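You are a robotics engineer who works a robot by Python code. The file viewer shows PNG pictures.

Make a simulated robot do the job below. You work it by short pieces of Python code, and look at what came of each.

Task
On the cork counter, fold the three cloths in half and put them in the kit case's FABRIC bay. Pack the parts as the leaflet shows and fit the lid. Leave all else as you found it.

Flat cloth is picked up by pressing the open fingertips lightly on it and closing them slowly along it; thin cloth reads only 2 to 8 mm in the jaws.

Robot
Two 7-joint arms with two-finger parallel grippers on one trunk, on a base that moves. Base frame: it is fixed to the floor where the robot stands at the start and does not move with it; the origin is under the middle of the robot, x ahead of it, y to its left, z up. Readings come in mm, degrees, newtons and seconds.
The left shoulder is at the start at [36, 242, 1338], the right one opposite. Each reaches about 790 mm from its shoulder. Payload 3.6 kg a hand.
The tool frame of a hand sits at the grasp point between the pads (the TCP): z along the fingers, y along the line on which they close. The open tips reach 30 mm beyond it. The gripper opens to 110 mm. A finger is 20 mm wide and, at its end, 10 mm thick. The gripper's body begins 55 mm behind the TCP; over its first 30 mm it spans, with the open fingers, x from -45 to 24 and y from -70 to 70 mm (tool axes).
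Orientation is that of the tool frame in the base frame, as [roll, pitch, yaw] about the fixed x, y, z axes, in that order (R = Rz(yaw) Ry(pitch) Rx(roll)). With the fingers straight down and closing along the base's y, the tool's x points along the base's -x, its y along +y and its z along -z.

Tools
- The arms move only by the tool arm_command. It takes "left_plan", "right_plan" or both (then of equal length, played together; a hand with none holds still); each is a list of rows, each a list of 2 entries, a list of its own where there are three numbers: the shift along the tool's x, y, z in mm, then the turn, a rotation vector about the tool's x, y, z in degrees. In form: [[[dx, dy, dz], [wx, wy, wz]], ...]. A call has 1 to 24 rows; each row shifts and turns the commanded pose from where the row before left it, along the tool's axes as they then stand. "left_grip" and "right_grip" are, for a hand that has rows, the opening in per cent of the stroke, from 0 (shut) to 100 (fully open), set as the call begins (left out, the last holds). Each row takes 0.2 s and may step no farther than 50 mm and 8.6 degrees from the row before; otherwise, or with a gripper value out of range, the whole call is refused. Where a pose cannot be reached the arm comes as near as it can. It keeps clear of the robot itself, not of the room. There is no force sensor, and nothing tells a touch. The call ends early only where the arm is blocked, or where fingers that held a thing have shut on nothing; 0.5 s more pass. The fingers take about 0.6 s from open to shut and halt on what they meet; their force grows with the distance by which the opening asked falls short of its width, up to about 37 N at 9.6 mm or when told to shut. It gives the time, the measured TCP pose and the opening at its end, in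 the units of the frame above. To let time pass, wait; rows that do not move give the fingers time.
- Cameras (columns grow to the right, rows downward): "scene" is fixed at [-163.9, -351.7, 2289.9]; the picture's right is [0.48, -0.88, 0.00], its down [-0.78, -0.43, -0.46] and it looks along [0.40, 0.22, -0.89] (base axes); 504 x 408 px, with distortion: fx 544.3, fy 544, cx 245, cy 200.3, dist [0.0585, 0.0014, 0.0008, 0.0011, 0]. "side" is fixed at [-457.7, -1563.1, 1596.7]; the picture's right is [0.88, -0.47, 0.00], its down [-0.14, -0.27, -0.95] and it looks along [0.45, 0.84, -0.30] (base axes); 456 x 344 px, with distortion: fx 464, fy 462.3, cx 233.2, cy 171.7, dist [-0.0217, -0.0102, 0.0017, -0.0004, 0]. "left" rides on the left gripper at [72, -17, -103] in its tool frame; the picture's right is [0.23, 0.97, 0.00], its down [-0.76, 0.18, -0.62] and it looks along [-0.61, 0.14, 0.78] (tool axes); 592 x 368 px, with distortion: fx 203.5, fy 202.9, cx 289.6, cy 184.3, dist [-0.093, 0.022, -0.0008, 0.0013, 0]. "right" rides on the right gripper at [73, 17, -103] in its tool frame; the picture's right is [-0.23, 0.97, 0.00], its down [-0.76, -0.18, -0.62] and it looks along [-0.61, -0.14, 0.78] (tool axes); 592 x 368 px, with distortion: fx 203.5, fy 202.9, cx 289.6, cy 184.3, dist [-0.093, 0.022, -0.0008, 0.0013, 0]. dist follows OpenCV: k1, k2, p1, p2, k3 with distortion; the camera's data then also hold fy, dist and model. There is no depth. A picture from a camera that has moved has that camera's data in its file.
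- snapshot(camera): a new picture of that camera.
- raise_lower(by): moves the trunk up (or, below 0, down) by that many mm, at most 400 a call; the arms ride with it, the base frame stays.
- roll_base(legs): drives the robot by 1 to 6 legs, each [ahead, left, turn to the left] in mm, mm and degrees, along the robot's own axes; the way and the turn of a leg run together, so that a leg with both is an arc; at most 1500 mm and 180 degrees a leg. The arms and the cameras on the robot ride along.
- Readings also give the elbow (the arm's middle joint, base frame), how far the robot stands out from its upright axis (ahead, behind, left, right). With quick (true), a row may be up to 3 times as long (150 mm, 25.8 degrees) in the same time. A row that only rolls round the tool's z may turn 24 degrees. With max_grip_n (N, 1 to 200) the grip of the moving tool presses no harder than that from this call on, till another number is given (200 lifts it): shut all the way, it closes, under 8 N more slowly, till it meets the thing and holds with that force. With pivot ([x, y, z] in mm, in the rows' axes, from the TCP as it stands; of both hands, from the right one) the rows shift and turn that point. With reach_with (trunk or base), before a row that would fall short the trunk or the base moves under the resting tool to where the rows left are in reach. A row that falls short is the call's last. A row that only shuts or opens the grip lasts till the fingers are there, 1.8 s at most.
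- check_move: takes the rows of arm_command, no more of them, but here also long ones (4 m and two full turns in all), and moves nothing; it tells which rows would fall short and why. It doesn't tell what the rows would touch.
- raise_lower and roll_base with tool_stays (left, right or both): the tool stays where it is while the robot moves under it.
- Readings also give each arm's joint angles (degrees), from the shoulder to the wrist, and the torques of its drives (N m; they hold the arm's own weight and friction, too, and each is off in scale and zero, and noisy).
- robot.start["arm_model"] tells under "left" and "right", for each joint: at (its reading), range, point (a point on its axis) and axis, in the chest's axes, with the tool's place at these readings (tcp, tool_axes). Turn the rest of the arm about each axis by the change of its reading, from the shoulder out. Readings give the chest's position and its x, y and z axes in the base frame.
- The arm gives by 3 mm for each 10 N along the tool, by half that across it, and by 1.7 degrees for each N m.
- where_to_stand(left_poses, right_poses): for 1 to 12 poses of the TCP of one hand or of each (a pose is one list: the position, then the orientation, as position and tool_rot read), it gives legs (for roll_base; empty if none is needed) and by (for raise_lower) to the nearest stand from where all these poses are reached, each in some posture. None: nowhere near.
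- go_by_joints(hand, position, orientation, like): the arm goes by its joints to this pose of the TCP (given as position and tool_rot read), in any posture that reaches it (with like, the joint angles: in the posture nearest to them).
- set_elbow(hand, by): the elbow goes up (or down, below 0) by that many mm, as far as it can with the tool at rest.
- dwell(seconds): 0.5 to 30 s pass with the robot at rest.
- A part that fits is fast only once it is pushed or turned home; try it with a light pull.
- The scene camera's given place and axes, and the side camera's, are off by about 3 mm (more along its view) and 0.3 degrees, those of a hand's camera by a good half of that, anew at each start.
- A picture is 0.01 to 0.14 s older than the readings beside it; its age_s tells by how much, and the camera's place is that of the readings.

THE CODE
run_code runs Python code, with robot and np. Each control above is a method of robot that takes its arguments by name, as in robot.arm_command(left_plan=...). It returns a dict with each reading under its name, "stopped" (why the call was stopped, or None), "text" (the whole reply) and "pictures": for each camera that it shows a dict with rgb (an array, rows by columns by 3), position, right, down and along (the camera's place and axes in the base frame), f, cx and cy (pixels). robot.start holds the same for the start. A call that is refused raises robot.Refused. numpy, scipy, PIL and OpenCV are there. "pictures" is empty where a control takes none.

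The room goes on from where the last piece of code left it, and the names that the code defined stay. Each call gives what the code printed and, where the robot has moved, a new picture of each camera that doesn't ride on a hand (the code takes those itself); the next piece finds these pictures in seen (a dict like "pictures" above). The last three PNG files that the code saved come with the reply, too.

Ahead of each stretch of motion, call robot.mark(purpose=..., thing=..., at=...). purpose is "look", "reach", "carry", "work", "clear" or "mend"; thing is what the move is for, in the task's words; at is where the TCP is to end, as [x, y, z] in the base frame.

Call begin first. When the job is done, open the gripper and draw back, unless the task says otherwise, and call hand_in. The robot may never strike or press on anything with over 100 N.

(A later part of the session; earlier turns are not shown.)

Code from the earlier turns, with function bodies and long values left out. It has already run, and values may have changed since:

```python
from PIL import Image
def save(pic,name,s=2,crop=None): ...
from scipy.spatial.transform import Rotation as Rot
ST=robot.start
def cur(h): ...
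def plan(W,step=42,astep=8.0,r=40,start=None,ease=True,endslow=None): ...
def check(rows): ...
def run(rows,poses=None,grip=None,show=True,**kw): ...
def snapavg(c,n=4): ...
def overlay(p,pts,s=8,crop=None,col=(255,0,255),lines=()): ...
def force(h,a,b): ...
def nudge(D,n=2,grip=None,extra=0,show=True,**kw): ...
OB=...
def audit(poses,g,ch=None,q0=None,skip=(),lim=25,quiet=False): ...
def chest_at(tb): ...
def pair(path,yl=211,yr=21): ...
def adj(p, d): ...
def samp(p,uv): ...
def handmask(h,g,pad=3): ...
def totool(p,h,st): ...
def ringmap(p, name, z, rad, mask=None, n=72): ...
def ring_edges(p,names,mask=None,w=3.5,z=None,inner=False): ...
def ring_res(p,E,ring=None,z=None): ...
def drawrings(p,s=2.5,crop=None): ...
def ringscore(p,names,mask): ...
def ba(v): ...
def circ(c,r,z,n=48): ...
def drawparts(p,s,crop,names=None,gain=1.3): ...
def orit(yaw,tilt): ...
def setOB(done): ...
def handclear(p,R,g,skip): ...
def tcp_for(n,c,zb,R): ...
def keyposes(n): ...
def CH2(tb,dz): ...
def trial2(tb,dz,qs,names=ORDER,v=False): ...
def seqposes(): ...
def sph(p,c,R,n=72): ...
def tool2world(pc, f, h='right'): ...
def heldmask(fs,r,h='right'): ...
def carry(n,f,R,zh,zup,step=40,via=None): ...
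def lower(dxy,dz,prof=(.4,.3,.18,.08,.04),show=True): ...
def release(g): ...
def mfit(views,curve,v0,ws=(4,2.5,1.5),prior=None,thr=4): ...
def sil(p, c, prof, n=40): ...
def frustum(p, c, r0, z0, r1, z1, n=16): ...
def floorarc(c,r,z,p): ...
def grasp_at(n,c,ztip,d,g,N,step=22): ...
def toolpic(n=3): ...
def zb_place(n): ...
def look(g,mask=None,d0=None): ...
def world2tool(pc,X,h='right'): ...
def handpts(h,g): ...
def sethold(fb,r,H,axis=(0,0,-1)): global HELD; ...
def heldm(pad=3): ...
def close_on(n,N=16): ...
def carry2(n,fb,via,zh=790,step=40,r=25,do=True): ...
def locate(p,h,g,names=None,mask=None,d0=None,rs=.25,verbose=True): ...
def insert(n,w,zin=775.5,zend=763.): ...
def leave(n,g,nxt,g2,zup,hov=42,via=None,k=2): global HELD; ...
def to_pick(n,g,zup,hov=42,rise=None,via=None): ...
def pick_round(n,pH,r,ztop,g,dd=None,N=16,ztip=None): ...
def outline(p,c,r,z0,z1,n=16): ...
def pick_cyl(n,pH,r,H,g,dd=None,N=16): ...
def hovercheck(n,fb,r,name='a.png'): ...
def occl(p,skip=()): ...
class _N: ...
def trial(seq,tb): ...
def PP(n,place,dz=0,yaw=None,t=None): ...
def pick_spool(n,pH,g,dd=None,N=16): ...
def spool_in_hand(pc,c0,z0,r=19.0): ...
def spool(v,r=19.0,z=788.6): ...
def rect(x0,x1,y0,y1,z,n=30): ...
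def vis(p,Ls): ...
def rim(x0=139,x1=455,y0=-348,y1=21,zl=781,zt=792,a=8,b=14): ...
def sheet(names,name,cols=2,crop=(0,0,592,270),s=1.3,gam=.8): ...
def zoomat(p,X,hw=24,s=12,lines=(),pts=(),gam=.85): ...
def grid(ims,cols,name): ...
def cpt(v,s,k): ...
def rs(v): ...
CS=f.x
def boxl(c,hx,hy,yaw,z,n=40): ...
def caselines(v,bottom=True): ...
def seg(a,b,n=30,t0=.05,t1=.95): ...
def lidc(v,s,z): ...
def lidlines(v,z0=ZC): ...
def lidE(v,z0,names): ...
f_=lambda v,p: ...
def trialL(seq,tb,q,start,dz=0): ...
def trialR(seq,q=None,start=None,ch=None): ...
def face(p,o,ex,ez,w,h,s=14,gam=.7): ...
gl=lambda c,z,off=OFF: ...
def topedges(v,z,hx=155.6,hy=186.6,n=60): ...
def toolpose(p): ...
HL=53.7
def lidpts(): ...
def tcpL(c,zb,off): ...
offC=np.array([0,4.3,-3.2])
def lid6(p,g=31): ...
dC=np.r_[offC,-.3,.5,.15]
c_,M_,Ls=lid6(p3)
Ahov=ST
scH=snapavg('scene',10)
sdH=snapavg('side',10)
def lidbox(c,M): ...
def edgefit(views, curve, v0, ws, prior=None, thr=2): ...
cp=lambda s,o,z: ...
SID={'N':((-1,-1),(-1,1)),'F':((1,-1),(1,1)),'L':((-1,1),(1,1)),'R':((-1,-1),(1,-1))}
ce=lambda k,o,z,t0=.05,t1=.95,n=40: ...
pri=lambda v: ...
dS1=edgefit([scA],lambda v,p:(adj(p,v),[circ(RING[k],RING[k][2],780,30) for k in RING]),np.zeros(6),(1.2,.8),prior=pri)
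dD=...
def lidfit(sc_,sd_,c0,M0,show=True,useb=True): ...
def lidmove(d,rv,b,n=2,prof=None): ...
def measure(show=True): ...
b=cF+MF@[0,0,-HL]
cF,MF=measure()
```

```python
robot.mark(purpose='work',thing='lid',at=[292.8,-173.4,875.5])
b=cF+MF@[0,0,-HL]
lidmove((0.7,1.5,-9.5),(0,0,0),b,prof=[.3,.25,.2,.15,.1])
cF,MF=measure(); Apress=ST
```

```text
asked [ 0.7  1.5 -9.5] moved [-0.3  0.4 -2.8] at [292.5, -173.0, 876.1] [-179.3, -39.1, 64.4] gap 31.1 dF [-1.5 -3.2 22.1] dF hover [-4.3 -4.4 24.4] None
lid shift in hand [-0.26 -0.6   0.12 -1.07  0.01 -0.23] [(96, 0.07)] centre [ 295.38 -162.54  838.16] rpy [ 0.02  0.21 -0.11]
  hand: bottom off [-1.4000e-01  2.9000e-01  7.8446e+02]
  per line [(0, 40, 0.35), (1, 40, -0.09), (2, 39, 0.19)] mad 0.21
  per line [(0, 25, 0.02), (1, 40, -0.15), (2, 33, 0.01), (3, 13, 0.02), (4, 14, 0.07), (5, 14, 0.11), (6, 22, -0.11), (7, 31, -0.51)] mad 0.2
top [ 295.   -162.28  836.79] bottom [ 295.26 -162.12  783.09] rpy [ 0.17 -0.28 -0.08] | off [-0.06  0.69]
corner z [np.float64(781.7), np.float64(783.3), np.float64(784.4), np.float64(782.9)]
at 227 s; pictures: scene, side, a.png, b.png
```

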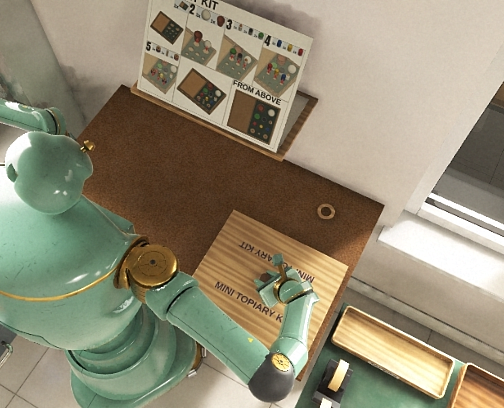

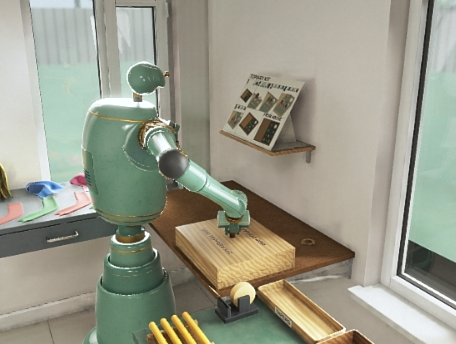

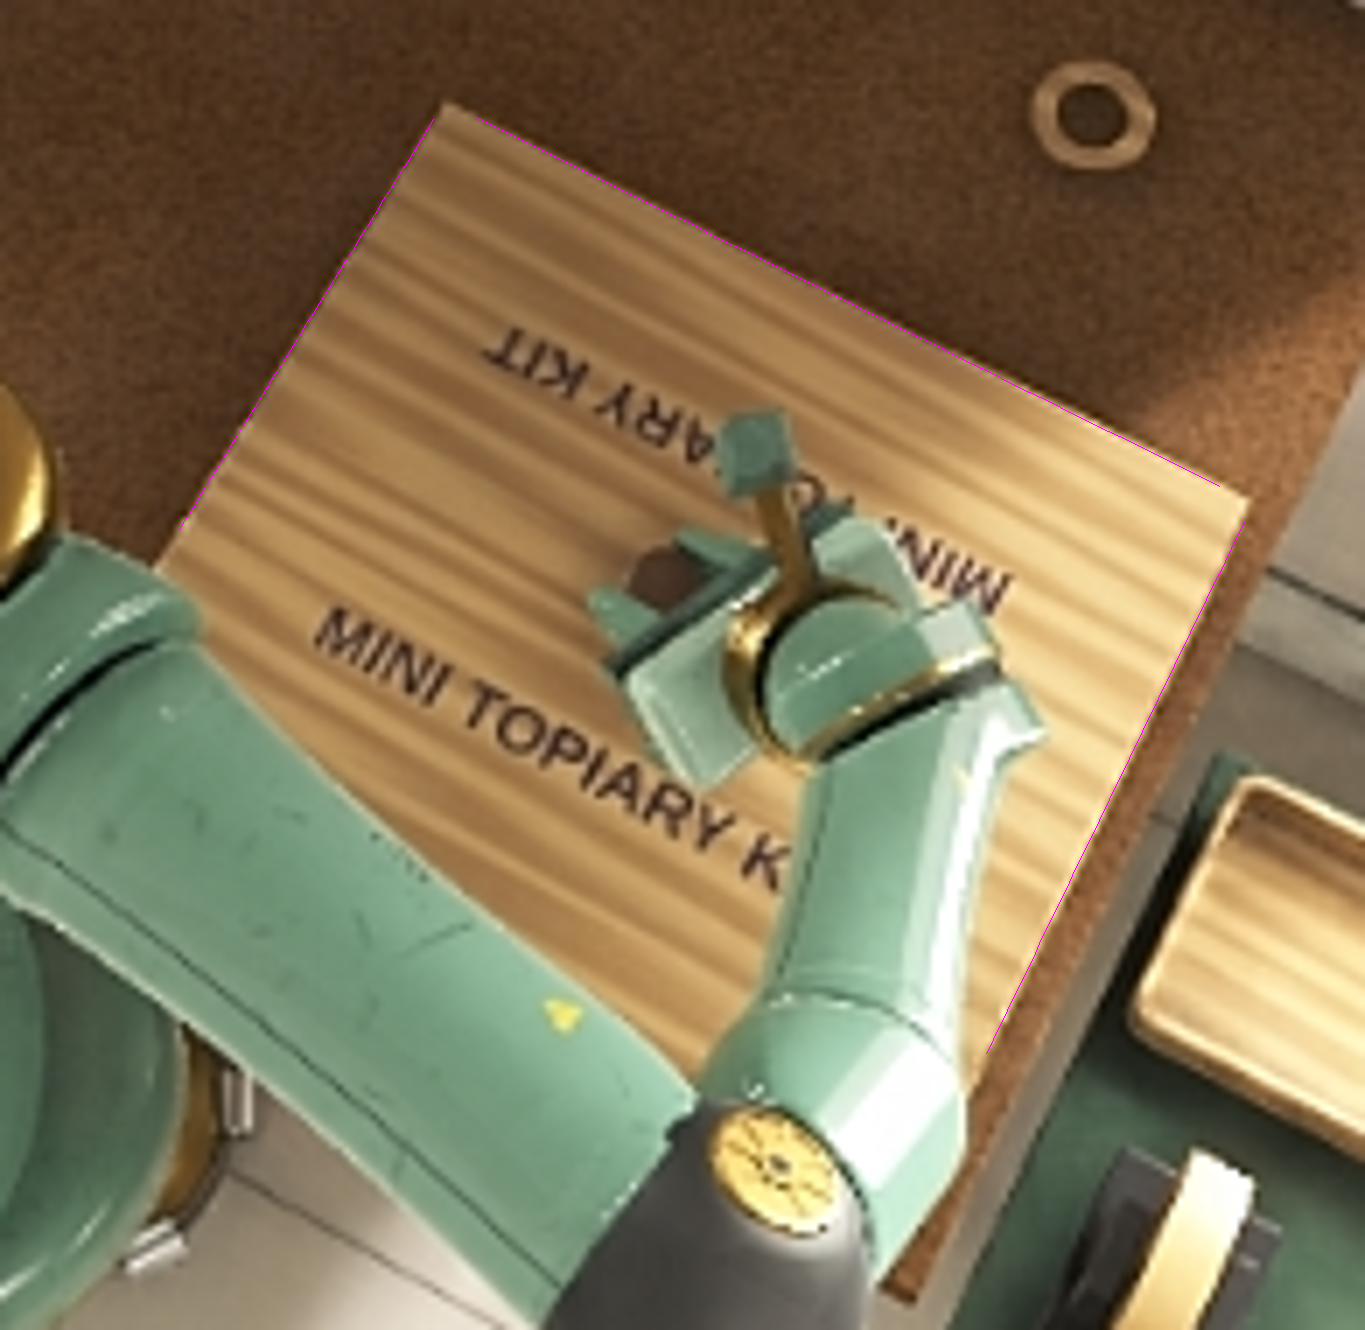

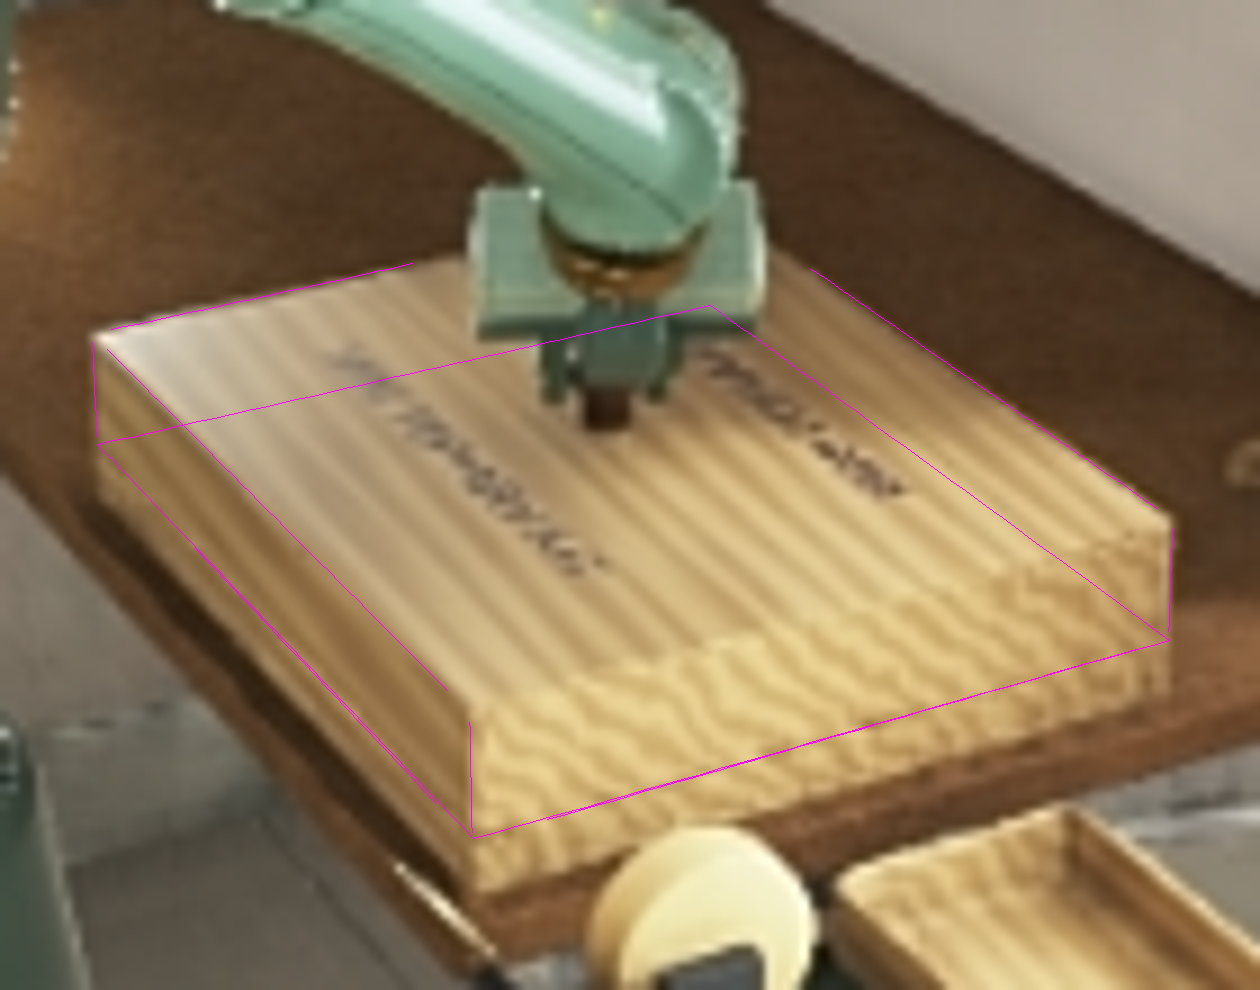

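```python
robot.mark(purpose='work',thing='lid',at=[292.5,-173.0,878.5])
b=cF+MF@[0,0,-HL]
lidmove((-0.8,-1.8,9.2),(0,0,0),b,prof=[.4,.3,.2,.1])
cF,MF=measure(False); Apull=ST
save(snapavg('side',10),'a.png',9,(165,190,305,300))
```

```text
asked [-0.8 -1.8  9.2] moved [ 0.  -0.3  2.8] at [292.5, -173.3, 878.9] [-179.2, -38.8, 64.3] gap 31.1 dF [  3.2   3.8 -23.4] dF hover [-1.  -0.6  1. ] None
lid shift in hand [-0.27 -0.63  0.1  -0.95 -0.05 -0.2 ] [(96, 0.07)] centre [ 295.3  -163.16  840.68] rpy [-0.11  0.36 -0.14]
  hand: bottom off [-3.7000e-01 -4.6000e-01  7.8698e+02]
  per line [(0, 40, 0.18), (1, 40, -0.0), (2, 40, 0.06)] mad 0.17
  per line [(0, 25, -0.07), (1, 40, -0.2), (2, 40, -0.14), (3, 12, 0.05), (4, 14, 0.05), (5, 14, 0.11), (6, 40, -0.07), (7, 31, 0.17)] mad 0.19
top [ 294.94 -162.58  840.14] bottom [ 294.69 -162.97  786.45] rpy [-0.42  0.26 -0.15] | off [-0.63 -0.16]
corner z [np.float64(788.5), np.float64(787.1), np.float64(784.4), np.float64(785.8)]
at 228 s; pictures: scene, side, a.png
```

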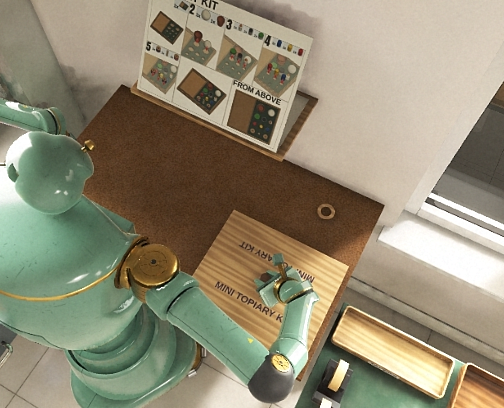

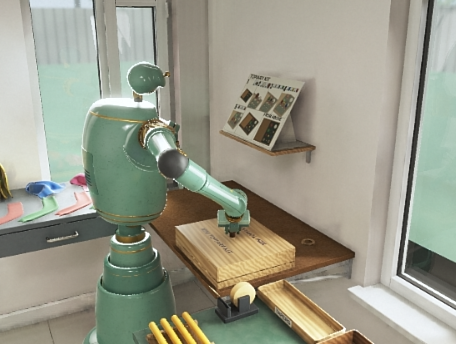

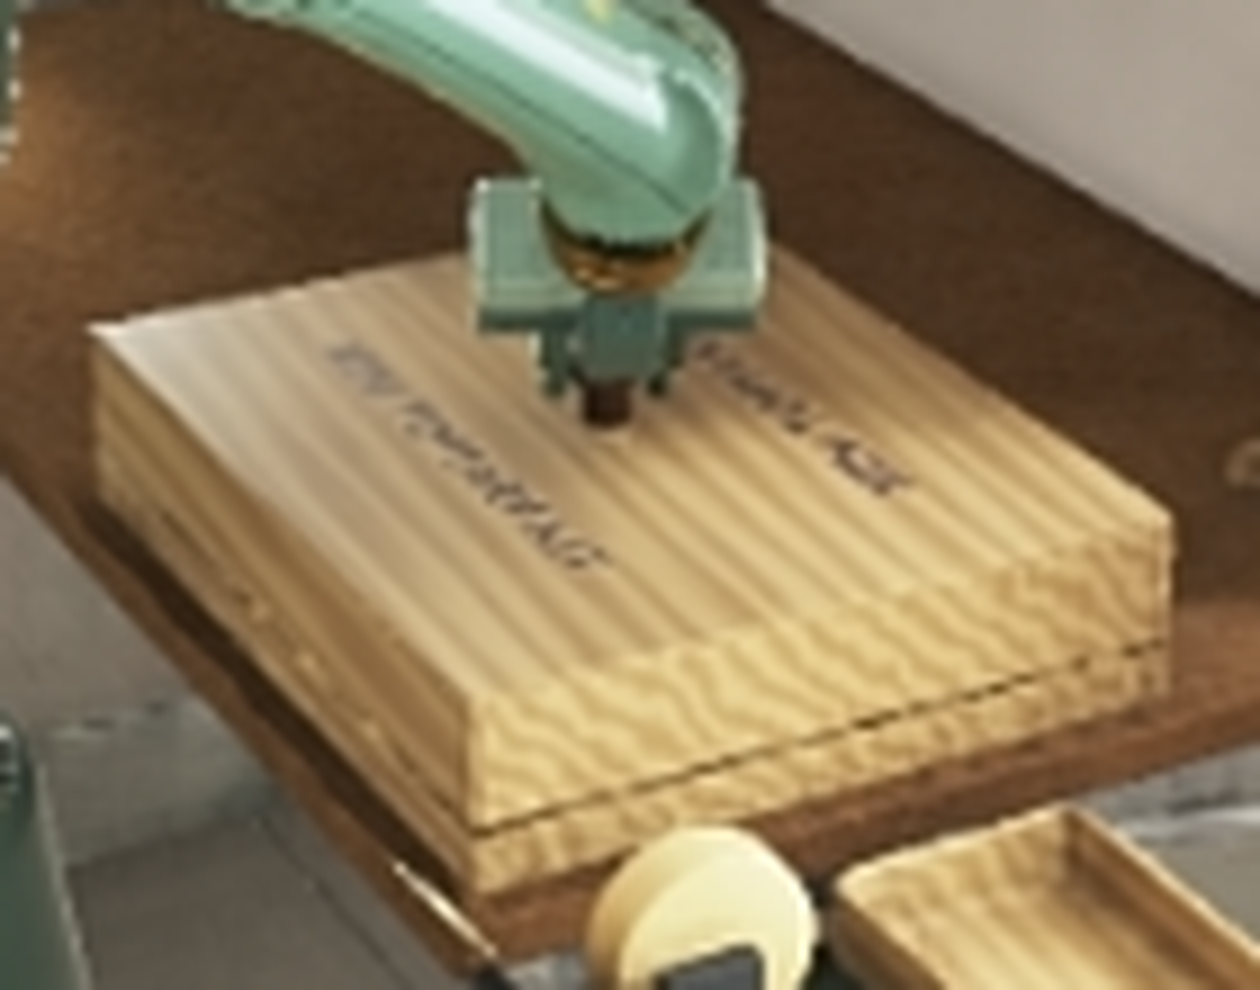

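```python
robot.mark(purpose='work',thing='lid',at=[292.7,-173.2,890])
b=cF+MF@[0,0,-HL]
lidmove((0.2,0.2,11),(0.1,0,0),b,prof=[.3,.4,.3])
cF,MF=measure(False)
b=cF+MF@[0,0,-HL]; off=b[:2]-CS[:2]
if np.abs(off).max()<1.3:
    robot.mark(purpose='work',thing='lid',at=[292.5,-173.0,876])
    lidmove((-off[0]*.5,-off[1]*.5,783.3-b[2]-0.5),(0,0,0),b,prof=[.3,.3,.25,.15])
    z1=ST['right_position'][2]; sd_a=snapavg('side',10)
    if z1<877.5:
        lidmove((1.2,2.6,-12.0),(0,0,0),b,prof=[.35,.3,.2,.15,0])
        cF,MF=measure(False); sd_b=snapavg('side',10)
        A=[np.array(overlay(s_,[],12,(205,255,300,295))) for s_ in (sd_a,sd_b)]; Image.fromarray(np.vstack(A)).save('a.png')
```

```text
asked [ 0.2  0.  11. ] moved [ 0.1  0.  10.8] at [292.6, -173.3, 889.7] [-179.2, -38.9, 64.3] gap 31.1 dF [ 1.3  0.7 -1.6] dF hover [ 0.3  0.2 -0.6] None
lid shift in hand [-0.25 -0.7   0.11 -0.94 -0.05 -0.21] [(96, 0.08)] centre [ 295.08 -163.21  851.51] rpy [-0.06  0.34 -0.16]
  hand: bottom off [-5.7000e-01 -4.6000e-01  7.9781e+02]
  per line [(0, 40, 0.3), (1, 40, 0.03), (2, 40, 0.03)] mad 0.22
  per line [(0, 25, -0.07), (1, 40, -0.19), (2, 40, 0.06), (3, 13, 0.05), (4, 14, 0.06), (5, 14, 0.07), (6, 21, -0.37), (7, 40, -0.32)] mad 0.19
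top [ 294.93 -162.86  850.05] bottom [ 295.13 -162.83  796.35] rpy [ 0.03 -0.21 -0.2 ] | off [-0.2  -0.02]
corner z [np.float64(795.7), np.float64(796.8), np.float64(797.0), np.float64(795.9)]
asked [  0.1   0.  -13.6] moved [  0.6  -0.6 -13.2] at [293.2, -173.9, 876.5] [-179.3, -38.9, 64.3] gap 31.1 dF [-2.1 -1.1  2.1] dF hover [-1.8 -0.9  1.4] None
asked [  1.2   2.6 -12. ] moved [ 0.2  0.5 -1.5] at [293.4, -173.4, 875.0] [-179.7, -39.4, 64.4] gap 31.3 dF [-3.4 -6.  32.1] dF hover [-5.3 -6.8 33.6] None
lid shift in hand [-0.69 -0.74  1.07 -1.26  0.37 -0.11] [(94, 0.08)] centre [ 295.96 -163.12  838.11] rpy [-0.03  0.2  -0.22]
  hand: bottom off [ 4.4000e-01 -3.4000e-01  7.8441e+02]
  per line [(0, 40, 0.16), (1, 40, -0.07), (2, 40, 0.05)] mad 0.15
  per line [(0, 25, -0.06), (1, 40, -0.07), (2, 40, -0.11), (3, 13, 0.09), (4, 14, 0.21), (5, 14, 0.28), (6, 25, 0.11), (7, 11, -0.47)] mad 0.2
top [ 296.66 -162.64  836.53] bottom [ 296.59 -162.58  782.83] rpy [ 0.07  0.08 -0.01] | off [1.26 0.23]
corner z [np.float64(782.8), np.float64(782.4), np.float64(782.8), np.float64(783.3)]
at 231 s; pictures: scene, side, a.png
```

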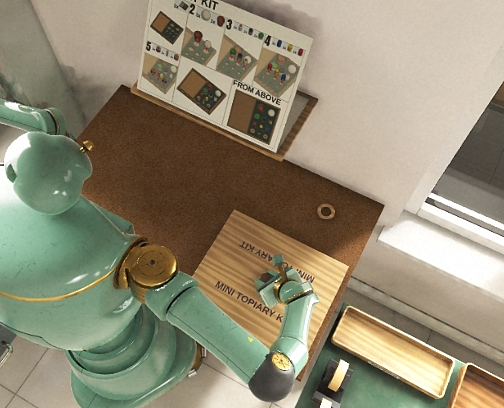

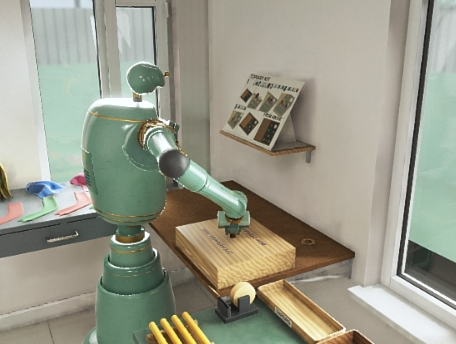

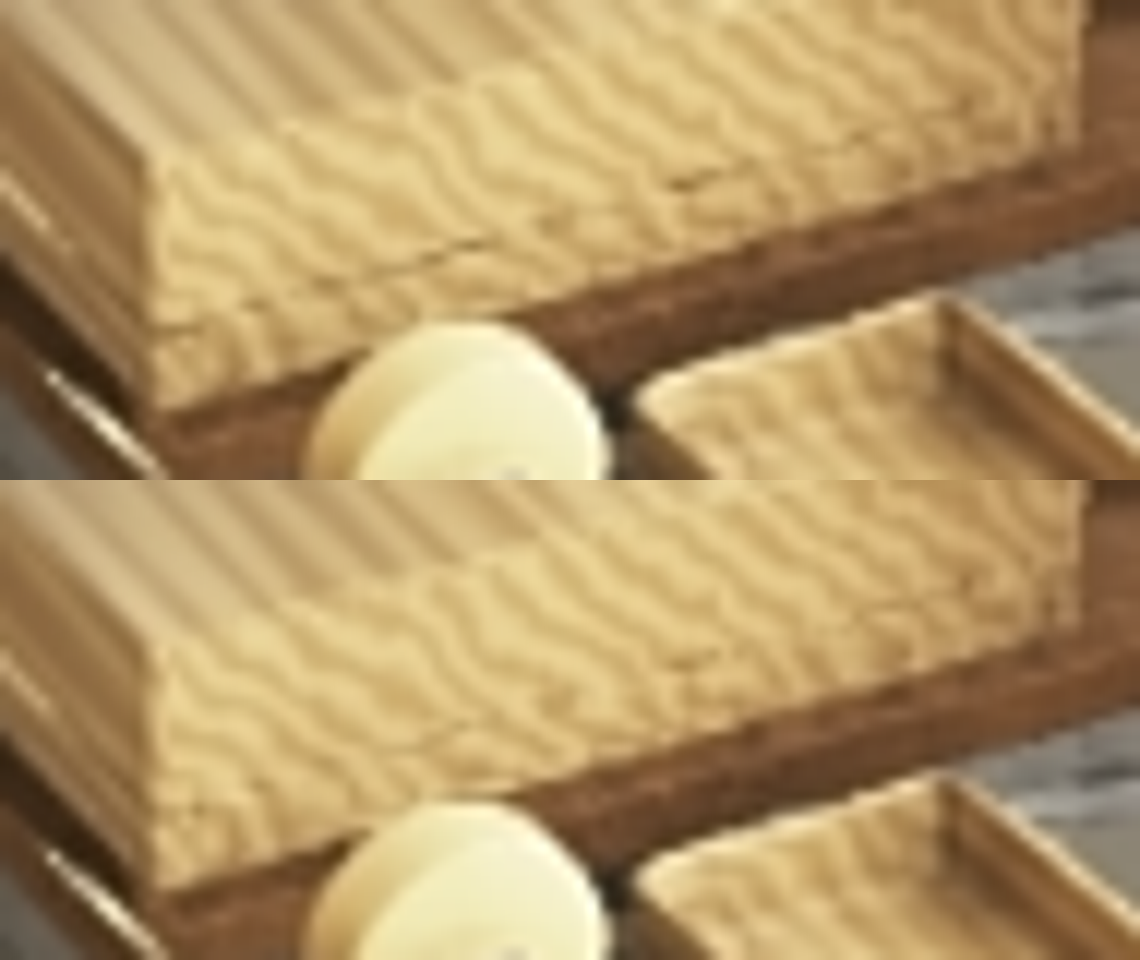

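```python
robot.mark(purpose='work',thing='lid',at=[293.0,-173.5,877.5])
b=cF+MF@[0,0,-HL]
lidmove((-1.6,-2.4,12.6),(0,0,0),b,prof=[.4,.3,.2,.1])
cF,MF=measure(False); sd_c=snapavg('side',10)
A=[np.array(overlay(s_,[],12,(205,255,300,295))) for s_ in (sd_b,sd_c)]; Image.fromarray(np.vstack(A)).save('a.png')
```

```text
asked [-1.6 -2.4 12.6] moved [-1.3  0.7  1.9] at [292.1, -172.7, 876.9] [-179.2, -38.9, 64.3] gap 31.1 dF [  4.    6.3 -32.4] dF hover [-1.  -0.5  1.1] None
lid shift in hand [-0.42 -0.83  1.11 -0.82  0.18 -0.07] [(95, 0.08)] centre [ 294.72 -162.87  839.81] rpy [0.05 0.6  0.01]
  hand: bottom off [-1.1700e+00 -2.0000e-02  7.8611e+02]
  per line [(0, 40, 0.36), (1, 40, -0.06), (2, 40, 0.19)] mad 0.19
  per line [(0, 25, -0.06), (1, 40, -0.2), (2, 40, -0.12), (3, 13, 0.05), (4, 14, 0.05), (5, 14, 0.12), (6, 32, -0.15), (7, 17, -0.23)] mad 0.18
top [ 294.46 -162.3   839.03] bottom [ 293.99 -162.52  785.34] rpy [-0.23  0.5   0.06] | off [-1.33  0.29]
corner z [np.float64(787.4), np.float64(784.7), np.float64(783.2), np.float64(786.0)]
at 232 s; pictures: scene, side, a.png
```

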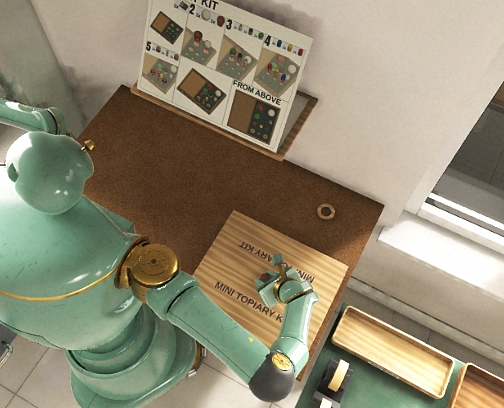

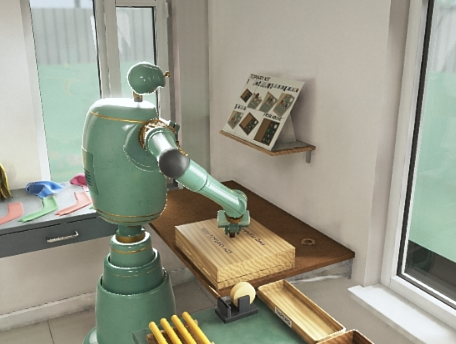

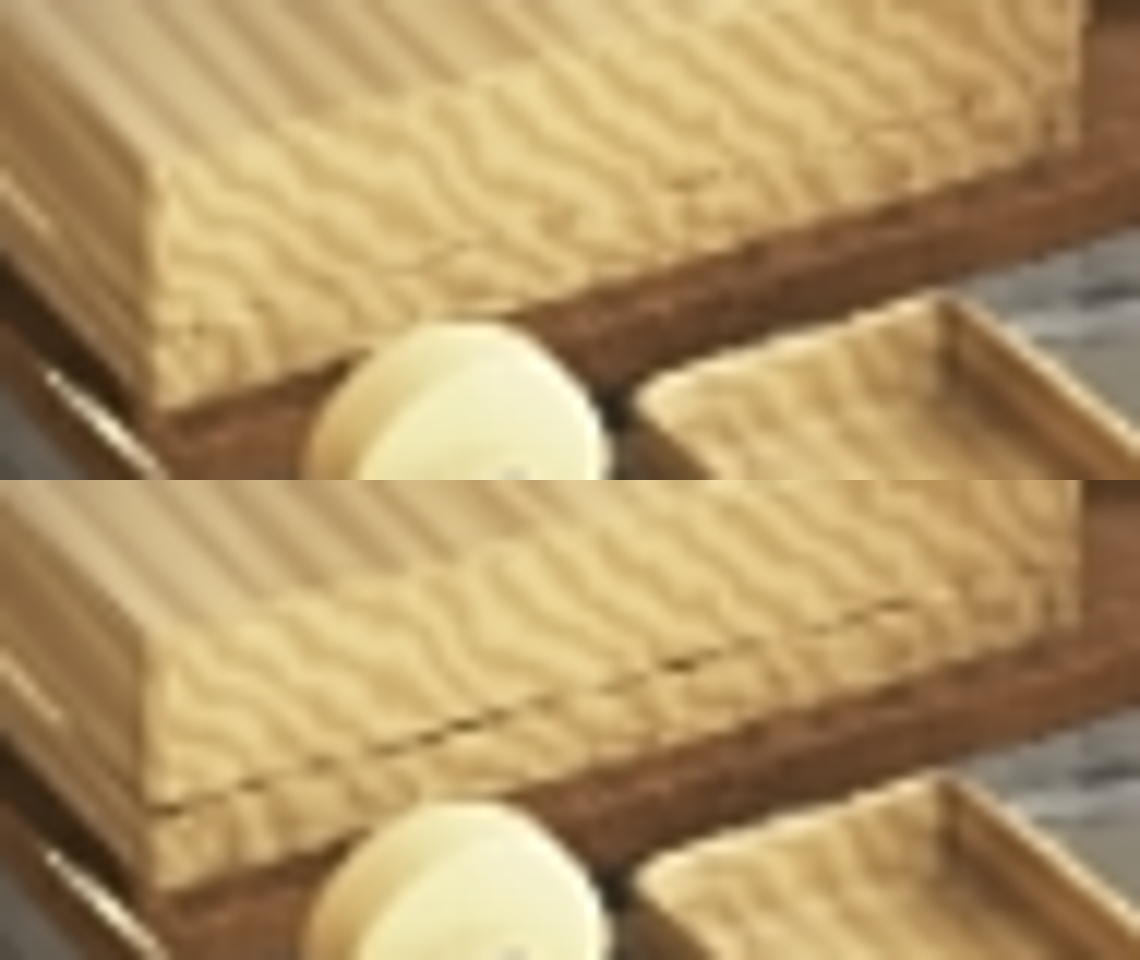

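```python
robot.mark(purpose='work',thing='lid',at=[293,-173.2,890])
b=cF+MF@[0,0,-HL]
lidmove((0.7,-0.2,13),(0.05,-0.25,0),b,prof=[.3,.4,.3])
cF,MF=measure(False)
b=cF+MF@[0,0,-HL]; off=b[:2]-CS[:2]; zt0=ST['right_position'][2]
if np.abs(off).max()<1.3:
    robot.mark(purpose='work',thing='lid',at=[292.6,-173.0,875])
    lidmove((-off[0]*.5-0.3,-off[1]*.5+0.2,875.0-zt0-0.3),(0,0,0),b,prof=[.3,.3,.25,.15])
    z1=ST['right_position'][2]
    if z1<876.5:
        lidmove((0.7,2.0,-10.0),(0,0,0),b,prof=[.35,.3,.2,.15,0])
        cF,MF=measure(False); sd_d=snapavg('side',10); save(sd_d,'a.png',9,(165,190,305,300))
```

```text
asked [ 0.3 -0.3 13. ] moved [ 0.6 -1.1 13. ] at [292.7, -173.8, 889.9] [-179.6, -39.1, 64.6] gap 31.1 dF [-0.8  0.2 -0.2] dF hover [-1.9 -0.3  0.9] None
lid shift in hand [-0.46 -0.74  1.12 -0.84  0.17 -0.1 ] [(95, 0.07)] centre [ 295.38 -163.51  852.8 ] rpy [0.16 0.2  0.02]
  hand: bottom off [-1.300e-01 -5.500e-01  7.991e+02]
  per line [(0, 40, 0.26), (1, 40, 0.04), (2, 40, 0.06)] mad 0.17
  per line [(0, 25, -0.09), (1, 40, -0.2), (2, 40, -0.13), (3, 13, 0.08), (4, 14, -0.1), (5, 12, -0.02), (6, 33, -0.17), (7, 2, -0.75)] mad 0.2
top [ 295.73 -162.71  851.94] bottom [ 295.61 -162.87  798.24] rpy [-0.18  0.13  0.12] | off [ 0.28 -0.07]
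corner z [np.float64(799.2), np.float64(798.5), np.float64(797.3), np.float64(798.0)]
asked [ -0.4   0.2 -15.2] moved [ -0.5   0.  -14.7] at [292.2, -173.8, 875.2] [-179.7, -39.1, 64.6] gap 31.1 dF [-0.1 -0.7  2.4] dF hover [-1.9 -1.   3.4] None
asked [  0.7   2.  -10. ] moved [-0.1  0.  -0.2] at [292.1, -173.8, 875.0] [180.0, -39.5, 64.7] gap 31.1 dF [-4.9 -6.5 32.1] dF hover [-6.8 -7.4 35.5] None
lid shift in hand [-0.75 -0.81  1.26 -1.23  0.58 -0.  ] [(96, 0.07)] centre [ 295.03 -163.46  838.14] rpy [-0.02  0.15 -0.02]
  hand: bottom off [-4.3000e-01 -6.7000e-01  7.8444e+02]
  per line [(0, 40, 0.26), (1, 40, 0.04), (2, 40, 0.05)] mad 0.16
  per line [(0, 25, -0.09), (1, 40, -0.08), (2, 35, -0.08), (3, 13, 0.16), (4, 14, 0.19), (5, 14, -0.03), (6, 22, -0.05), (7, 22, -0.22)] mad 0.19
top [ 295.28 -162.79  836.44] bottom [ 295.32 -162.79  782.74] rpy [-0.01 -0.04  0.15] | off [-0.01  0.02]
corner z [np.float64(782.6), np.float64(782.9), np.float64(782.8), np.float64(782.6)]
at 235 s; pictures: scene, side, a.png
```

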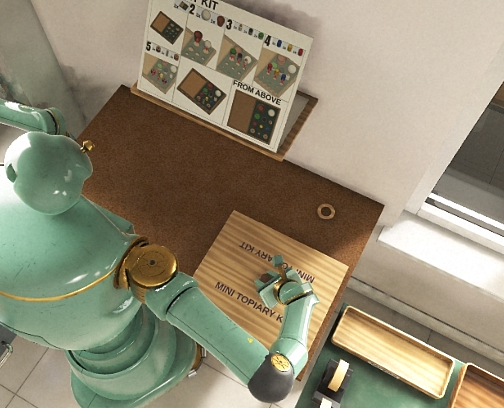

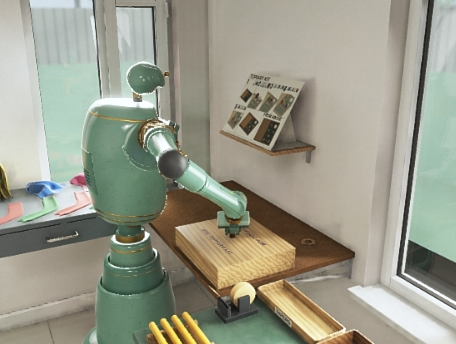

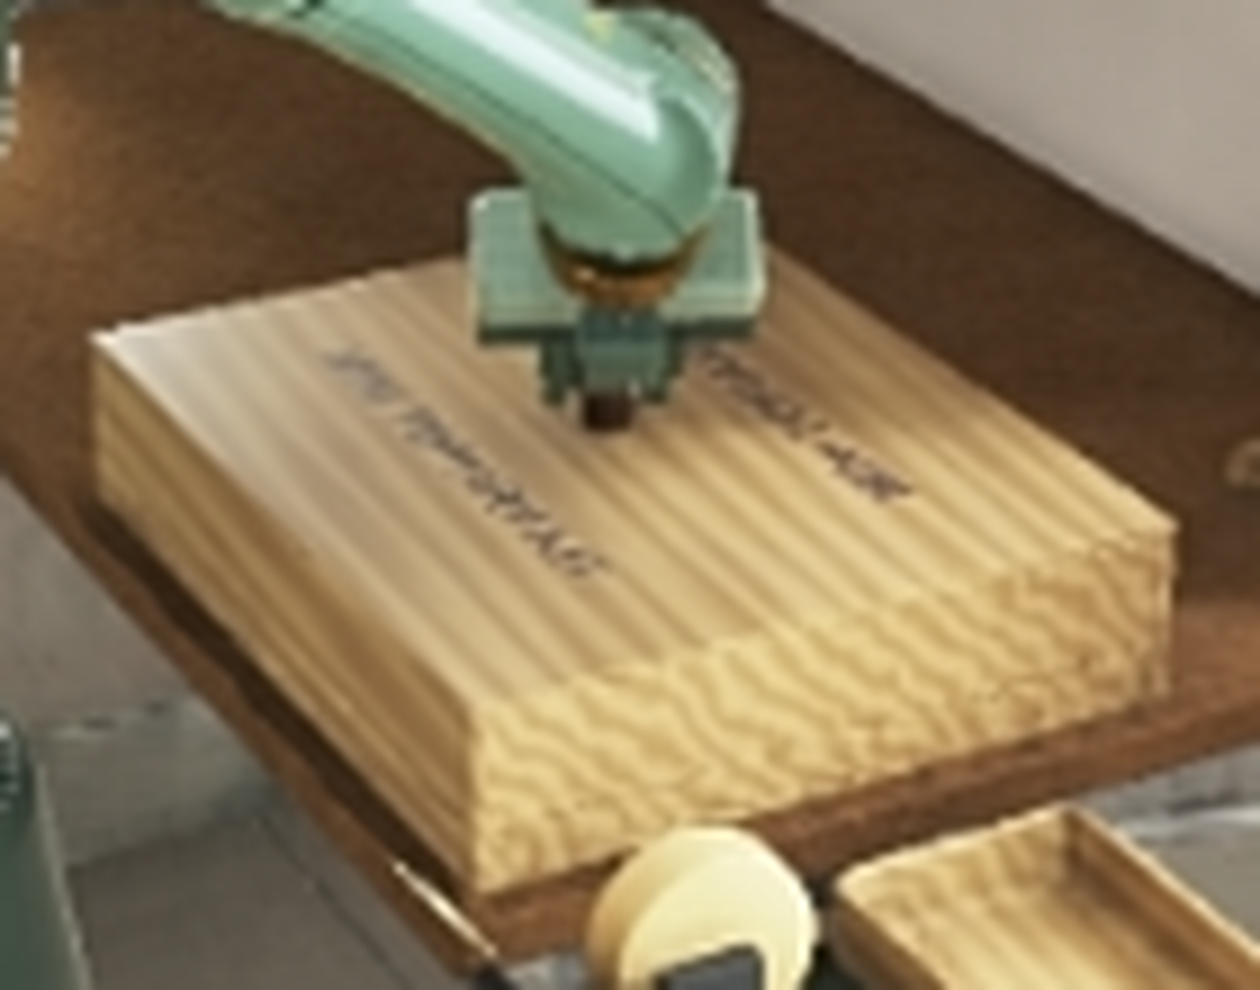

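```python
robot.mark(purpose='clear',thing='lid',at=[280,-265,985])
b=cF+MF@[0,0,-HL]
lidmove((-0.6,-1.7,8.2),(0,0,0),b,prof=[.6,.4])
nudge({'right':(0,0,0.5)},n=1,grip={'right':56}); HELD=None
OB['lid']=('b',(139,-350,700),(451,24,837)); OB['knob']=('c',tuple(CS[:2]),16,870)
p0,R0=cur('right'); Wb=[(p0+[-5,-12,48],R0),(np.array([280,-265,985.]),R0)]
rows,poses=plan({'right':Wb},r=25); _,fine=plan({'right':Wb},r=25,step=10,ease=False)
audit({'right':[(p+offC,R) for p,R in fine['right']]},56,lim=20)
if check(rows): run(rows,poses,show=False)
print(ST['right_position'],ST['right_finger_gap'],ST['left_position'],ST['left_finger_gap'],ST['stopped'])
scE=snapavg('scene',10); sdE=snapavg('side',10); lidfit(scE,sdE,cF,MF,False)
s0=robot.start['pictures']
Image.fromarray(np.hstack([s0['scene']['rgb'],scE['rgb']])).resize((1764,714),Image.LANCZOS).save('a.png')
Image.fromarray(np.hstack([s0['side']['rgb'],sdE['rgb']])).resize((1824,688),Image.LANCZOS).save('b.png')
save(sdE,'c.png',9,(165,190,305,300))
```

```text
asked [-0.6 -1.7  8.2] moved [0.  0.1 0. ] at [292.1, -173.7, 875.0] [180.0, -39.3, 64.7] gap 31.1 dF [  5.3   5.3 -28. ] dF hover [-1.4 -2.1  7.4] None
right moved [ 0.1  1.2 -1.1] at [292.2, -172.5, 873.9] [-179.7, -39.0, 64.5] gap 56.1 dF [-1.4  1.   0.3]
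right n 16 err 0.3 margins [81, 30, 26, 25, 93, 86, 60] end q [87, 117, -99, 108, -71, 78, -112] el [-34, -294, 1224] | [(('knob', 'fing'), 12, 0), (('lid', 'fing'), 13, 0)]
check 5 rows: every row is in reach
[280.4, -265.2, 985.0] 56.1 [315.6, 491.4, 929.9] 50.0 None
  per line [(0, 40, 0.27), (1, 40, 0.11), (2, 25, -0.07)] mad 0.17
  per line [(0, 25, -0.17), (1, 40, -0.19), (2, 33, -0.1), (3, 13, 0.17), (4, 14, 0.21), (5, 14, -0.06), (6, 24, -0.24), (7, 19, -0.22)] mad 0.2
top [ 295.34 -162.49  836.46] bottom [ 295.37 -162.57  782.76] rpy [-0.09 -0.03  0.14] | off [0.04 0.24]
corner z [np.float64(783.0), np.float64(783.1), np.float64(782.5), np.float64(782.4)]
at 238 s; pictures: scene, side, a.png, b.png, c.png
```

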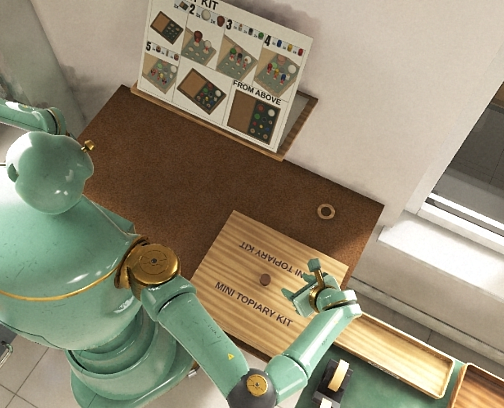

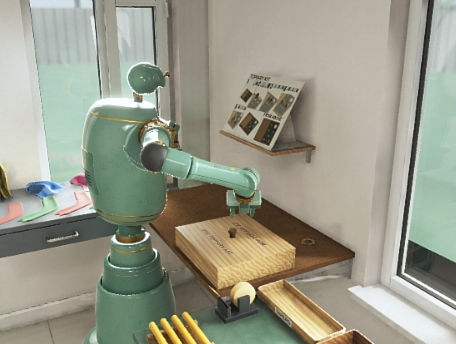

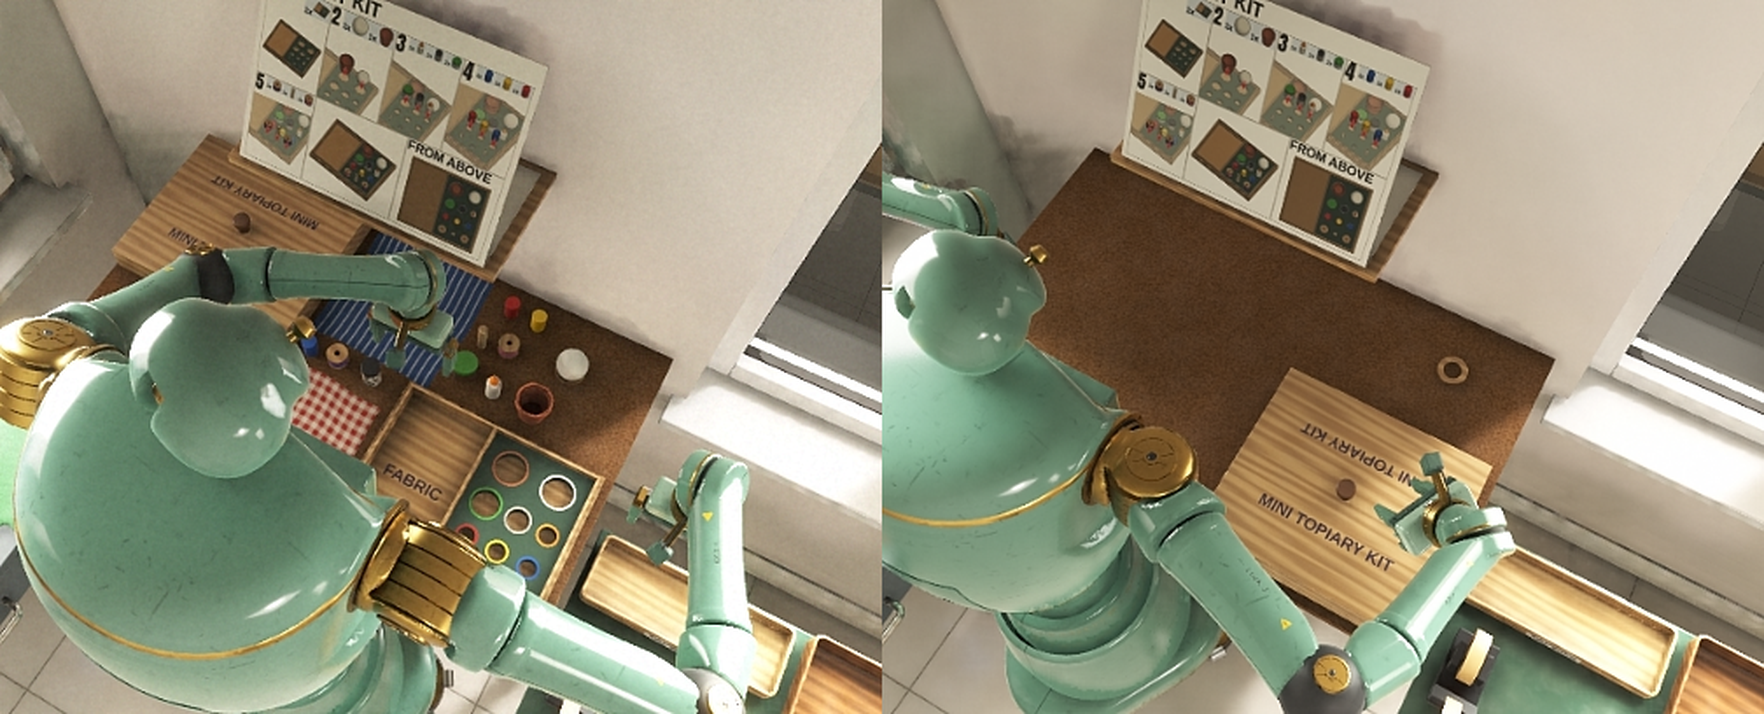

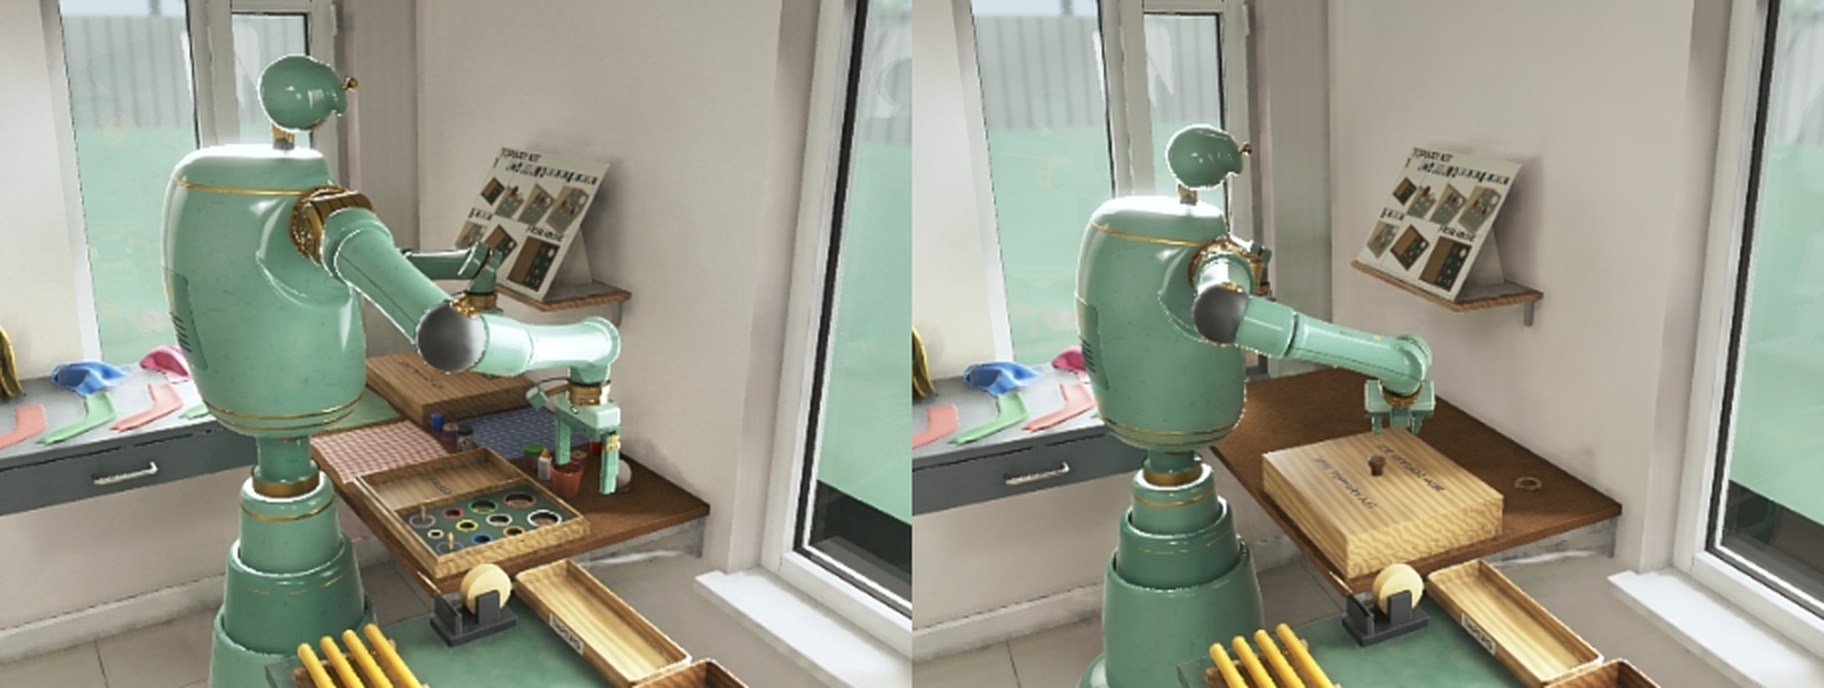

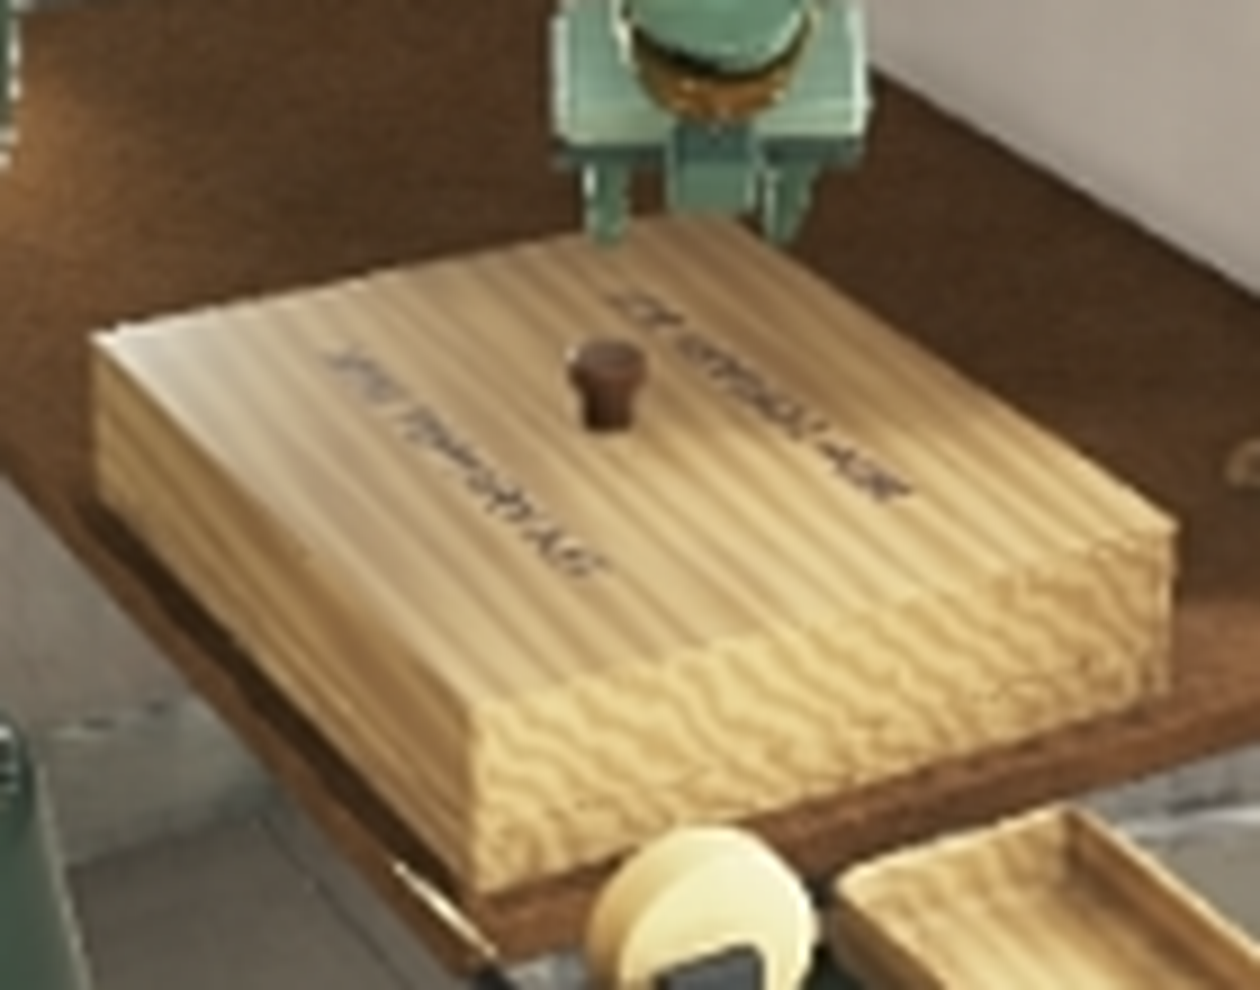

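Request:
hand_in()

```text
Handed in.
```

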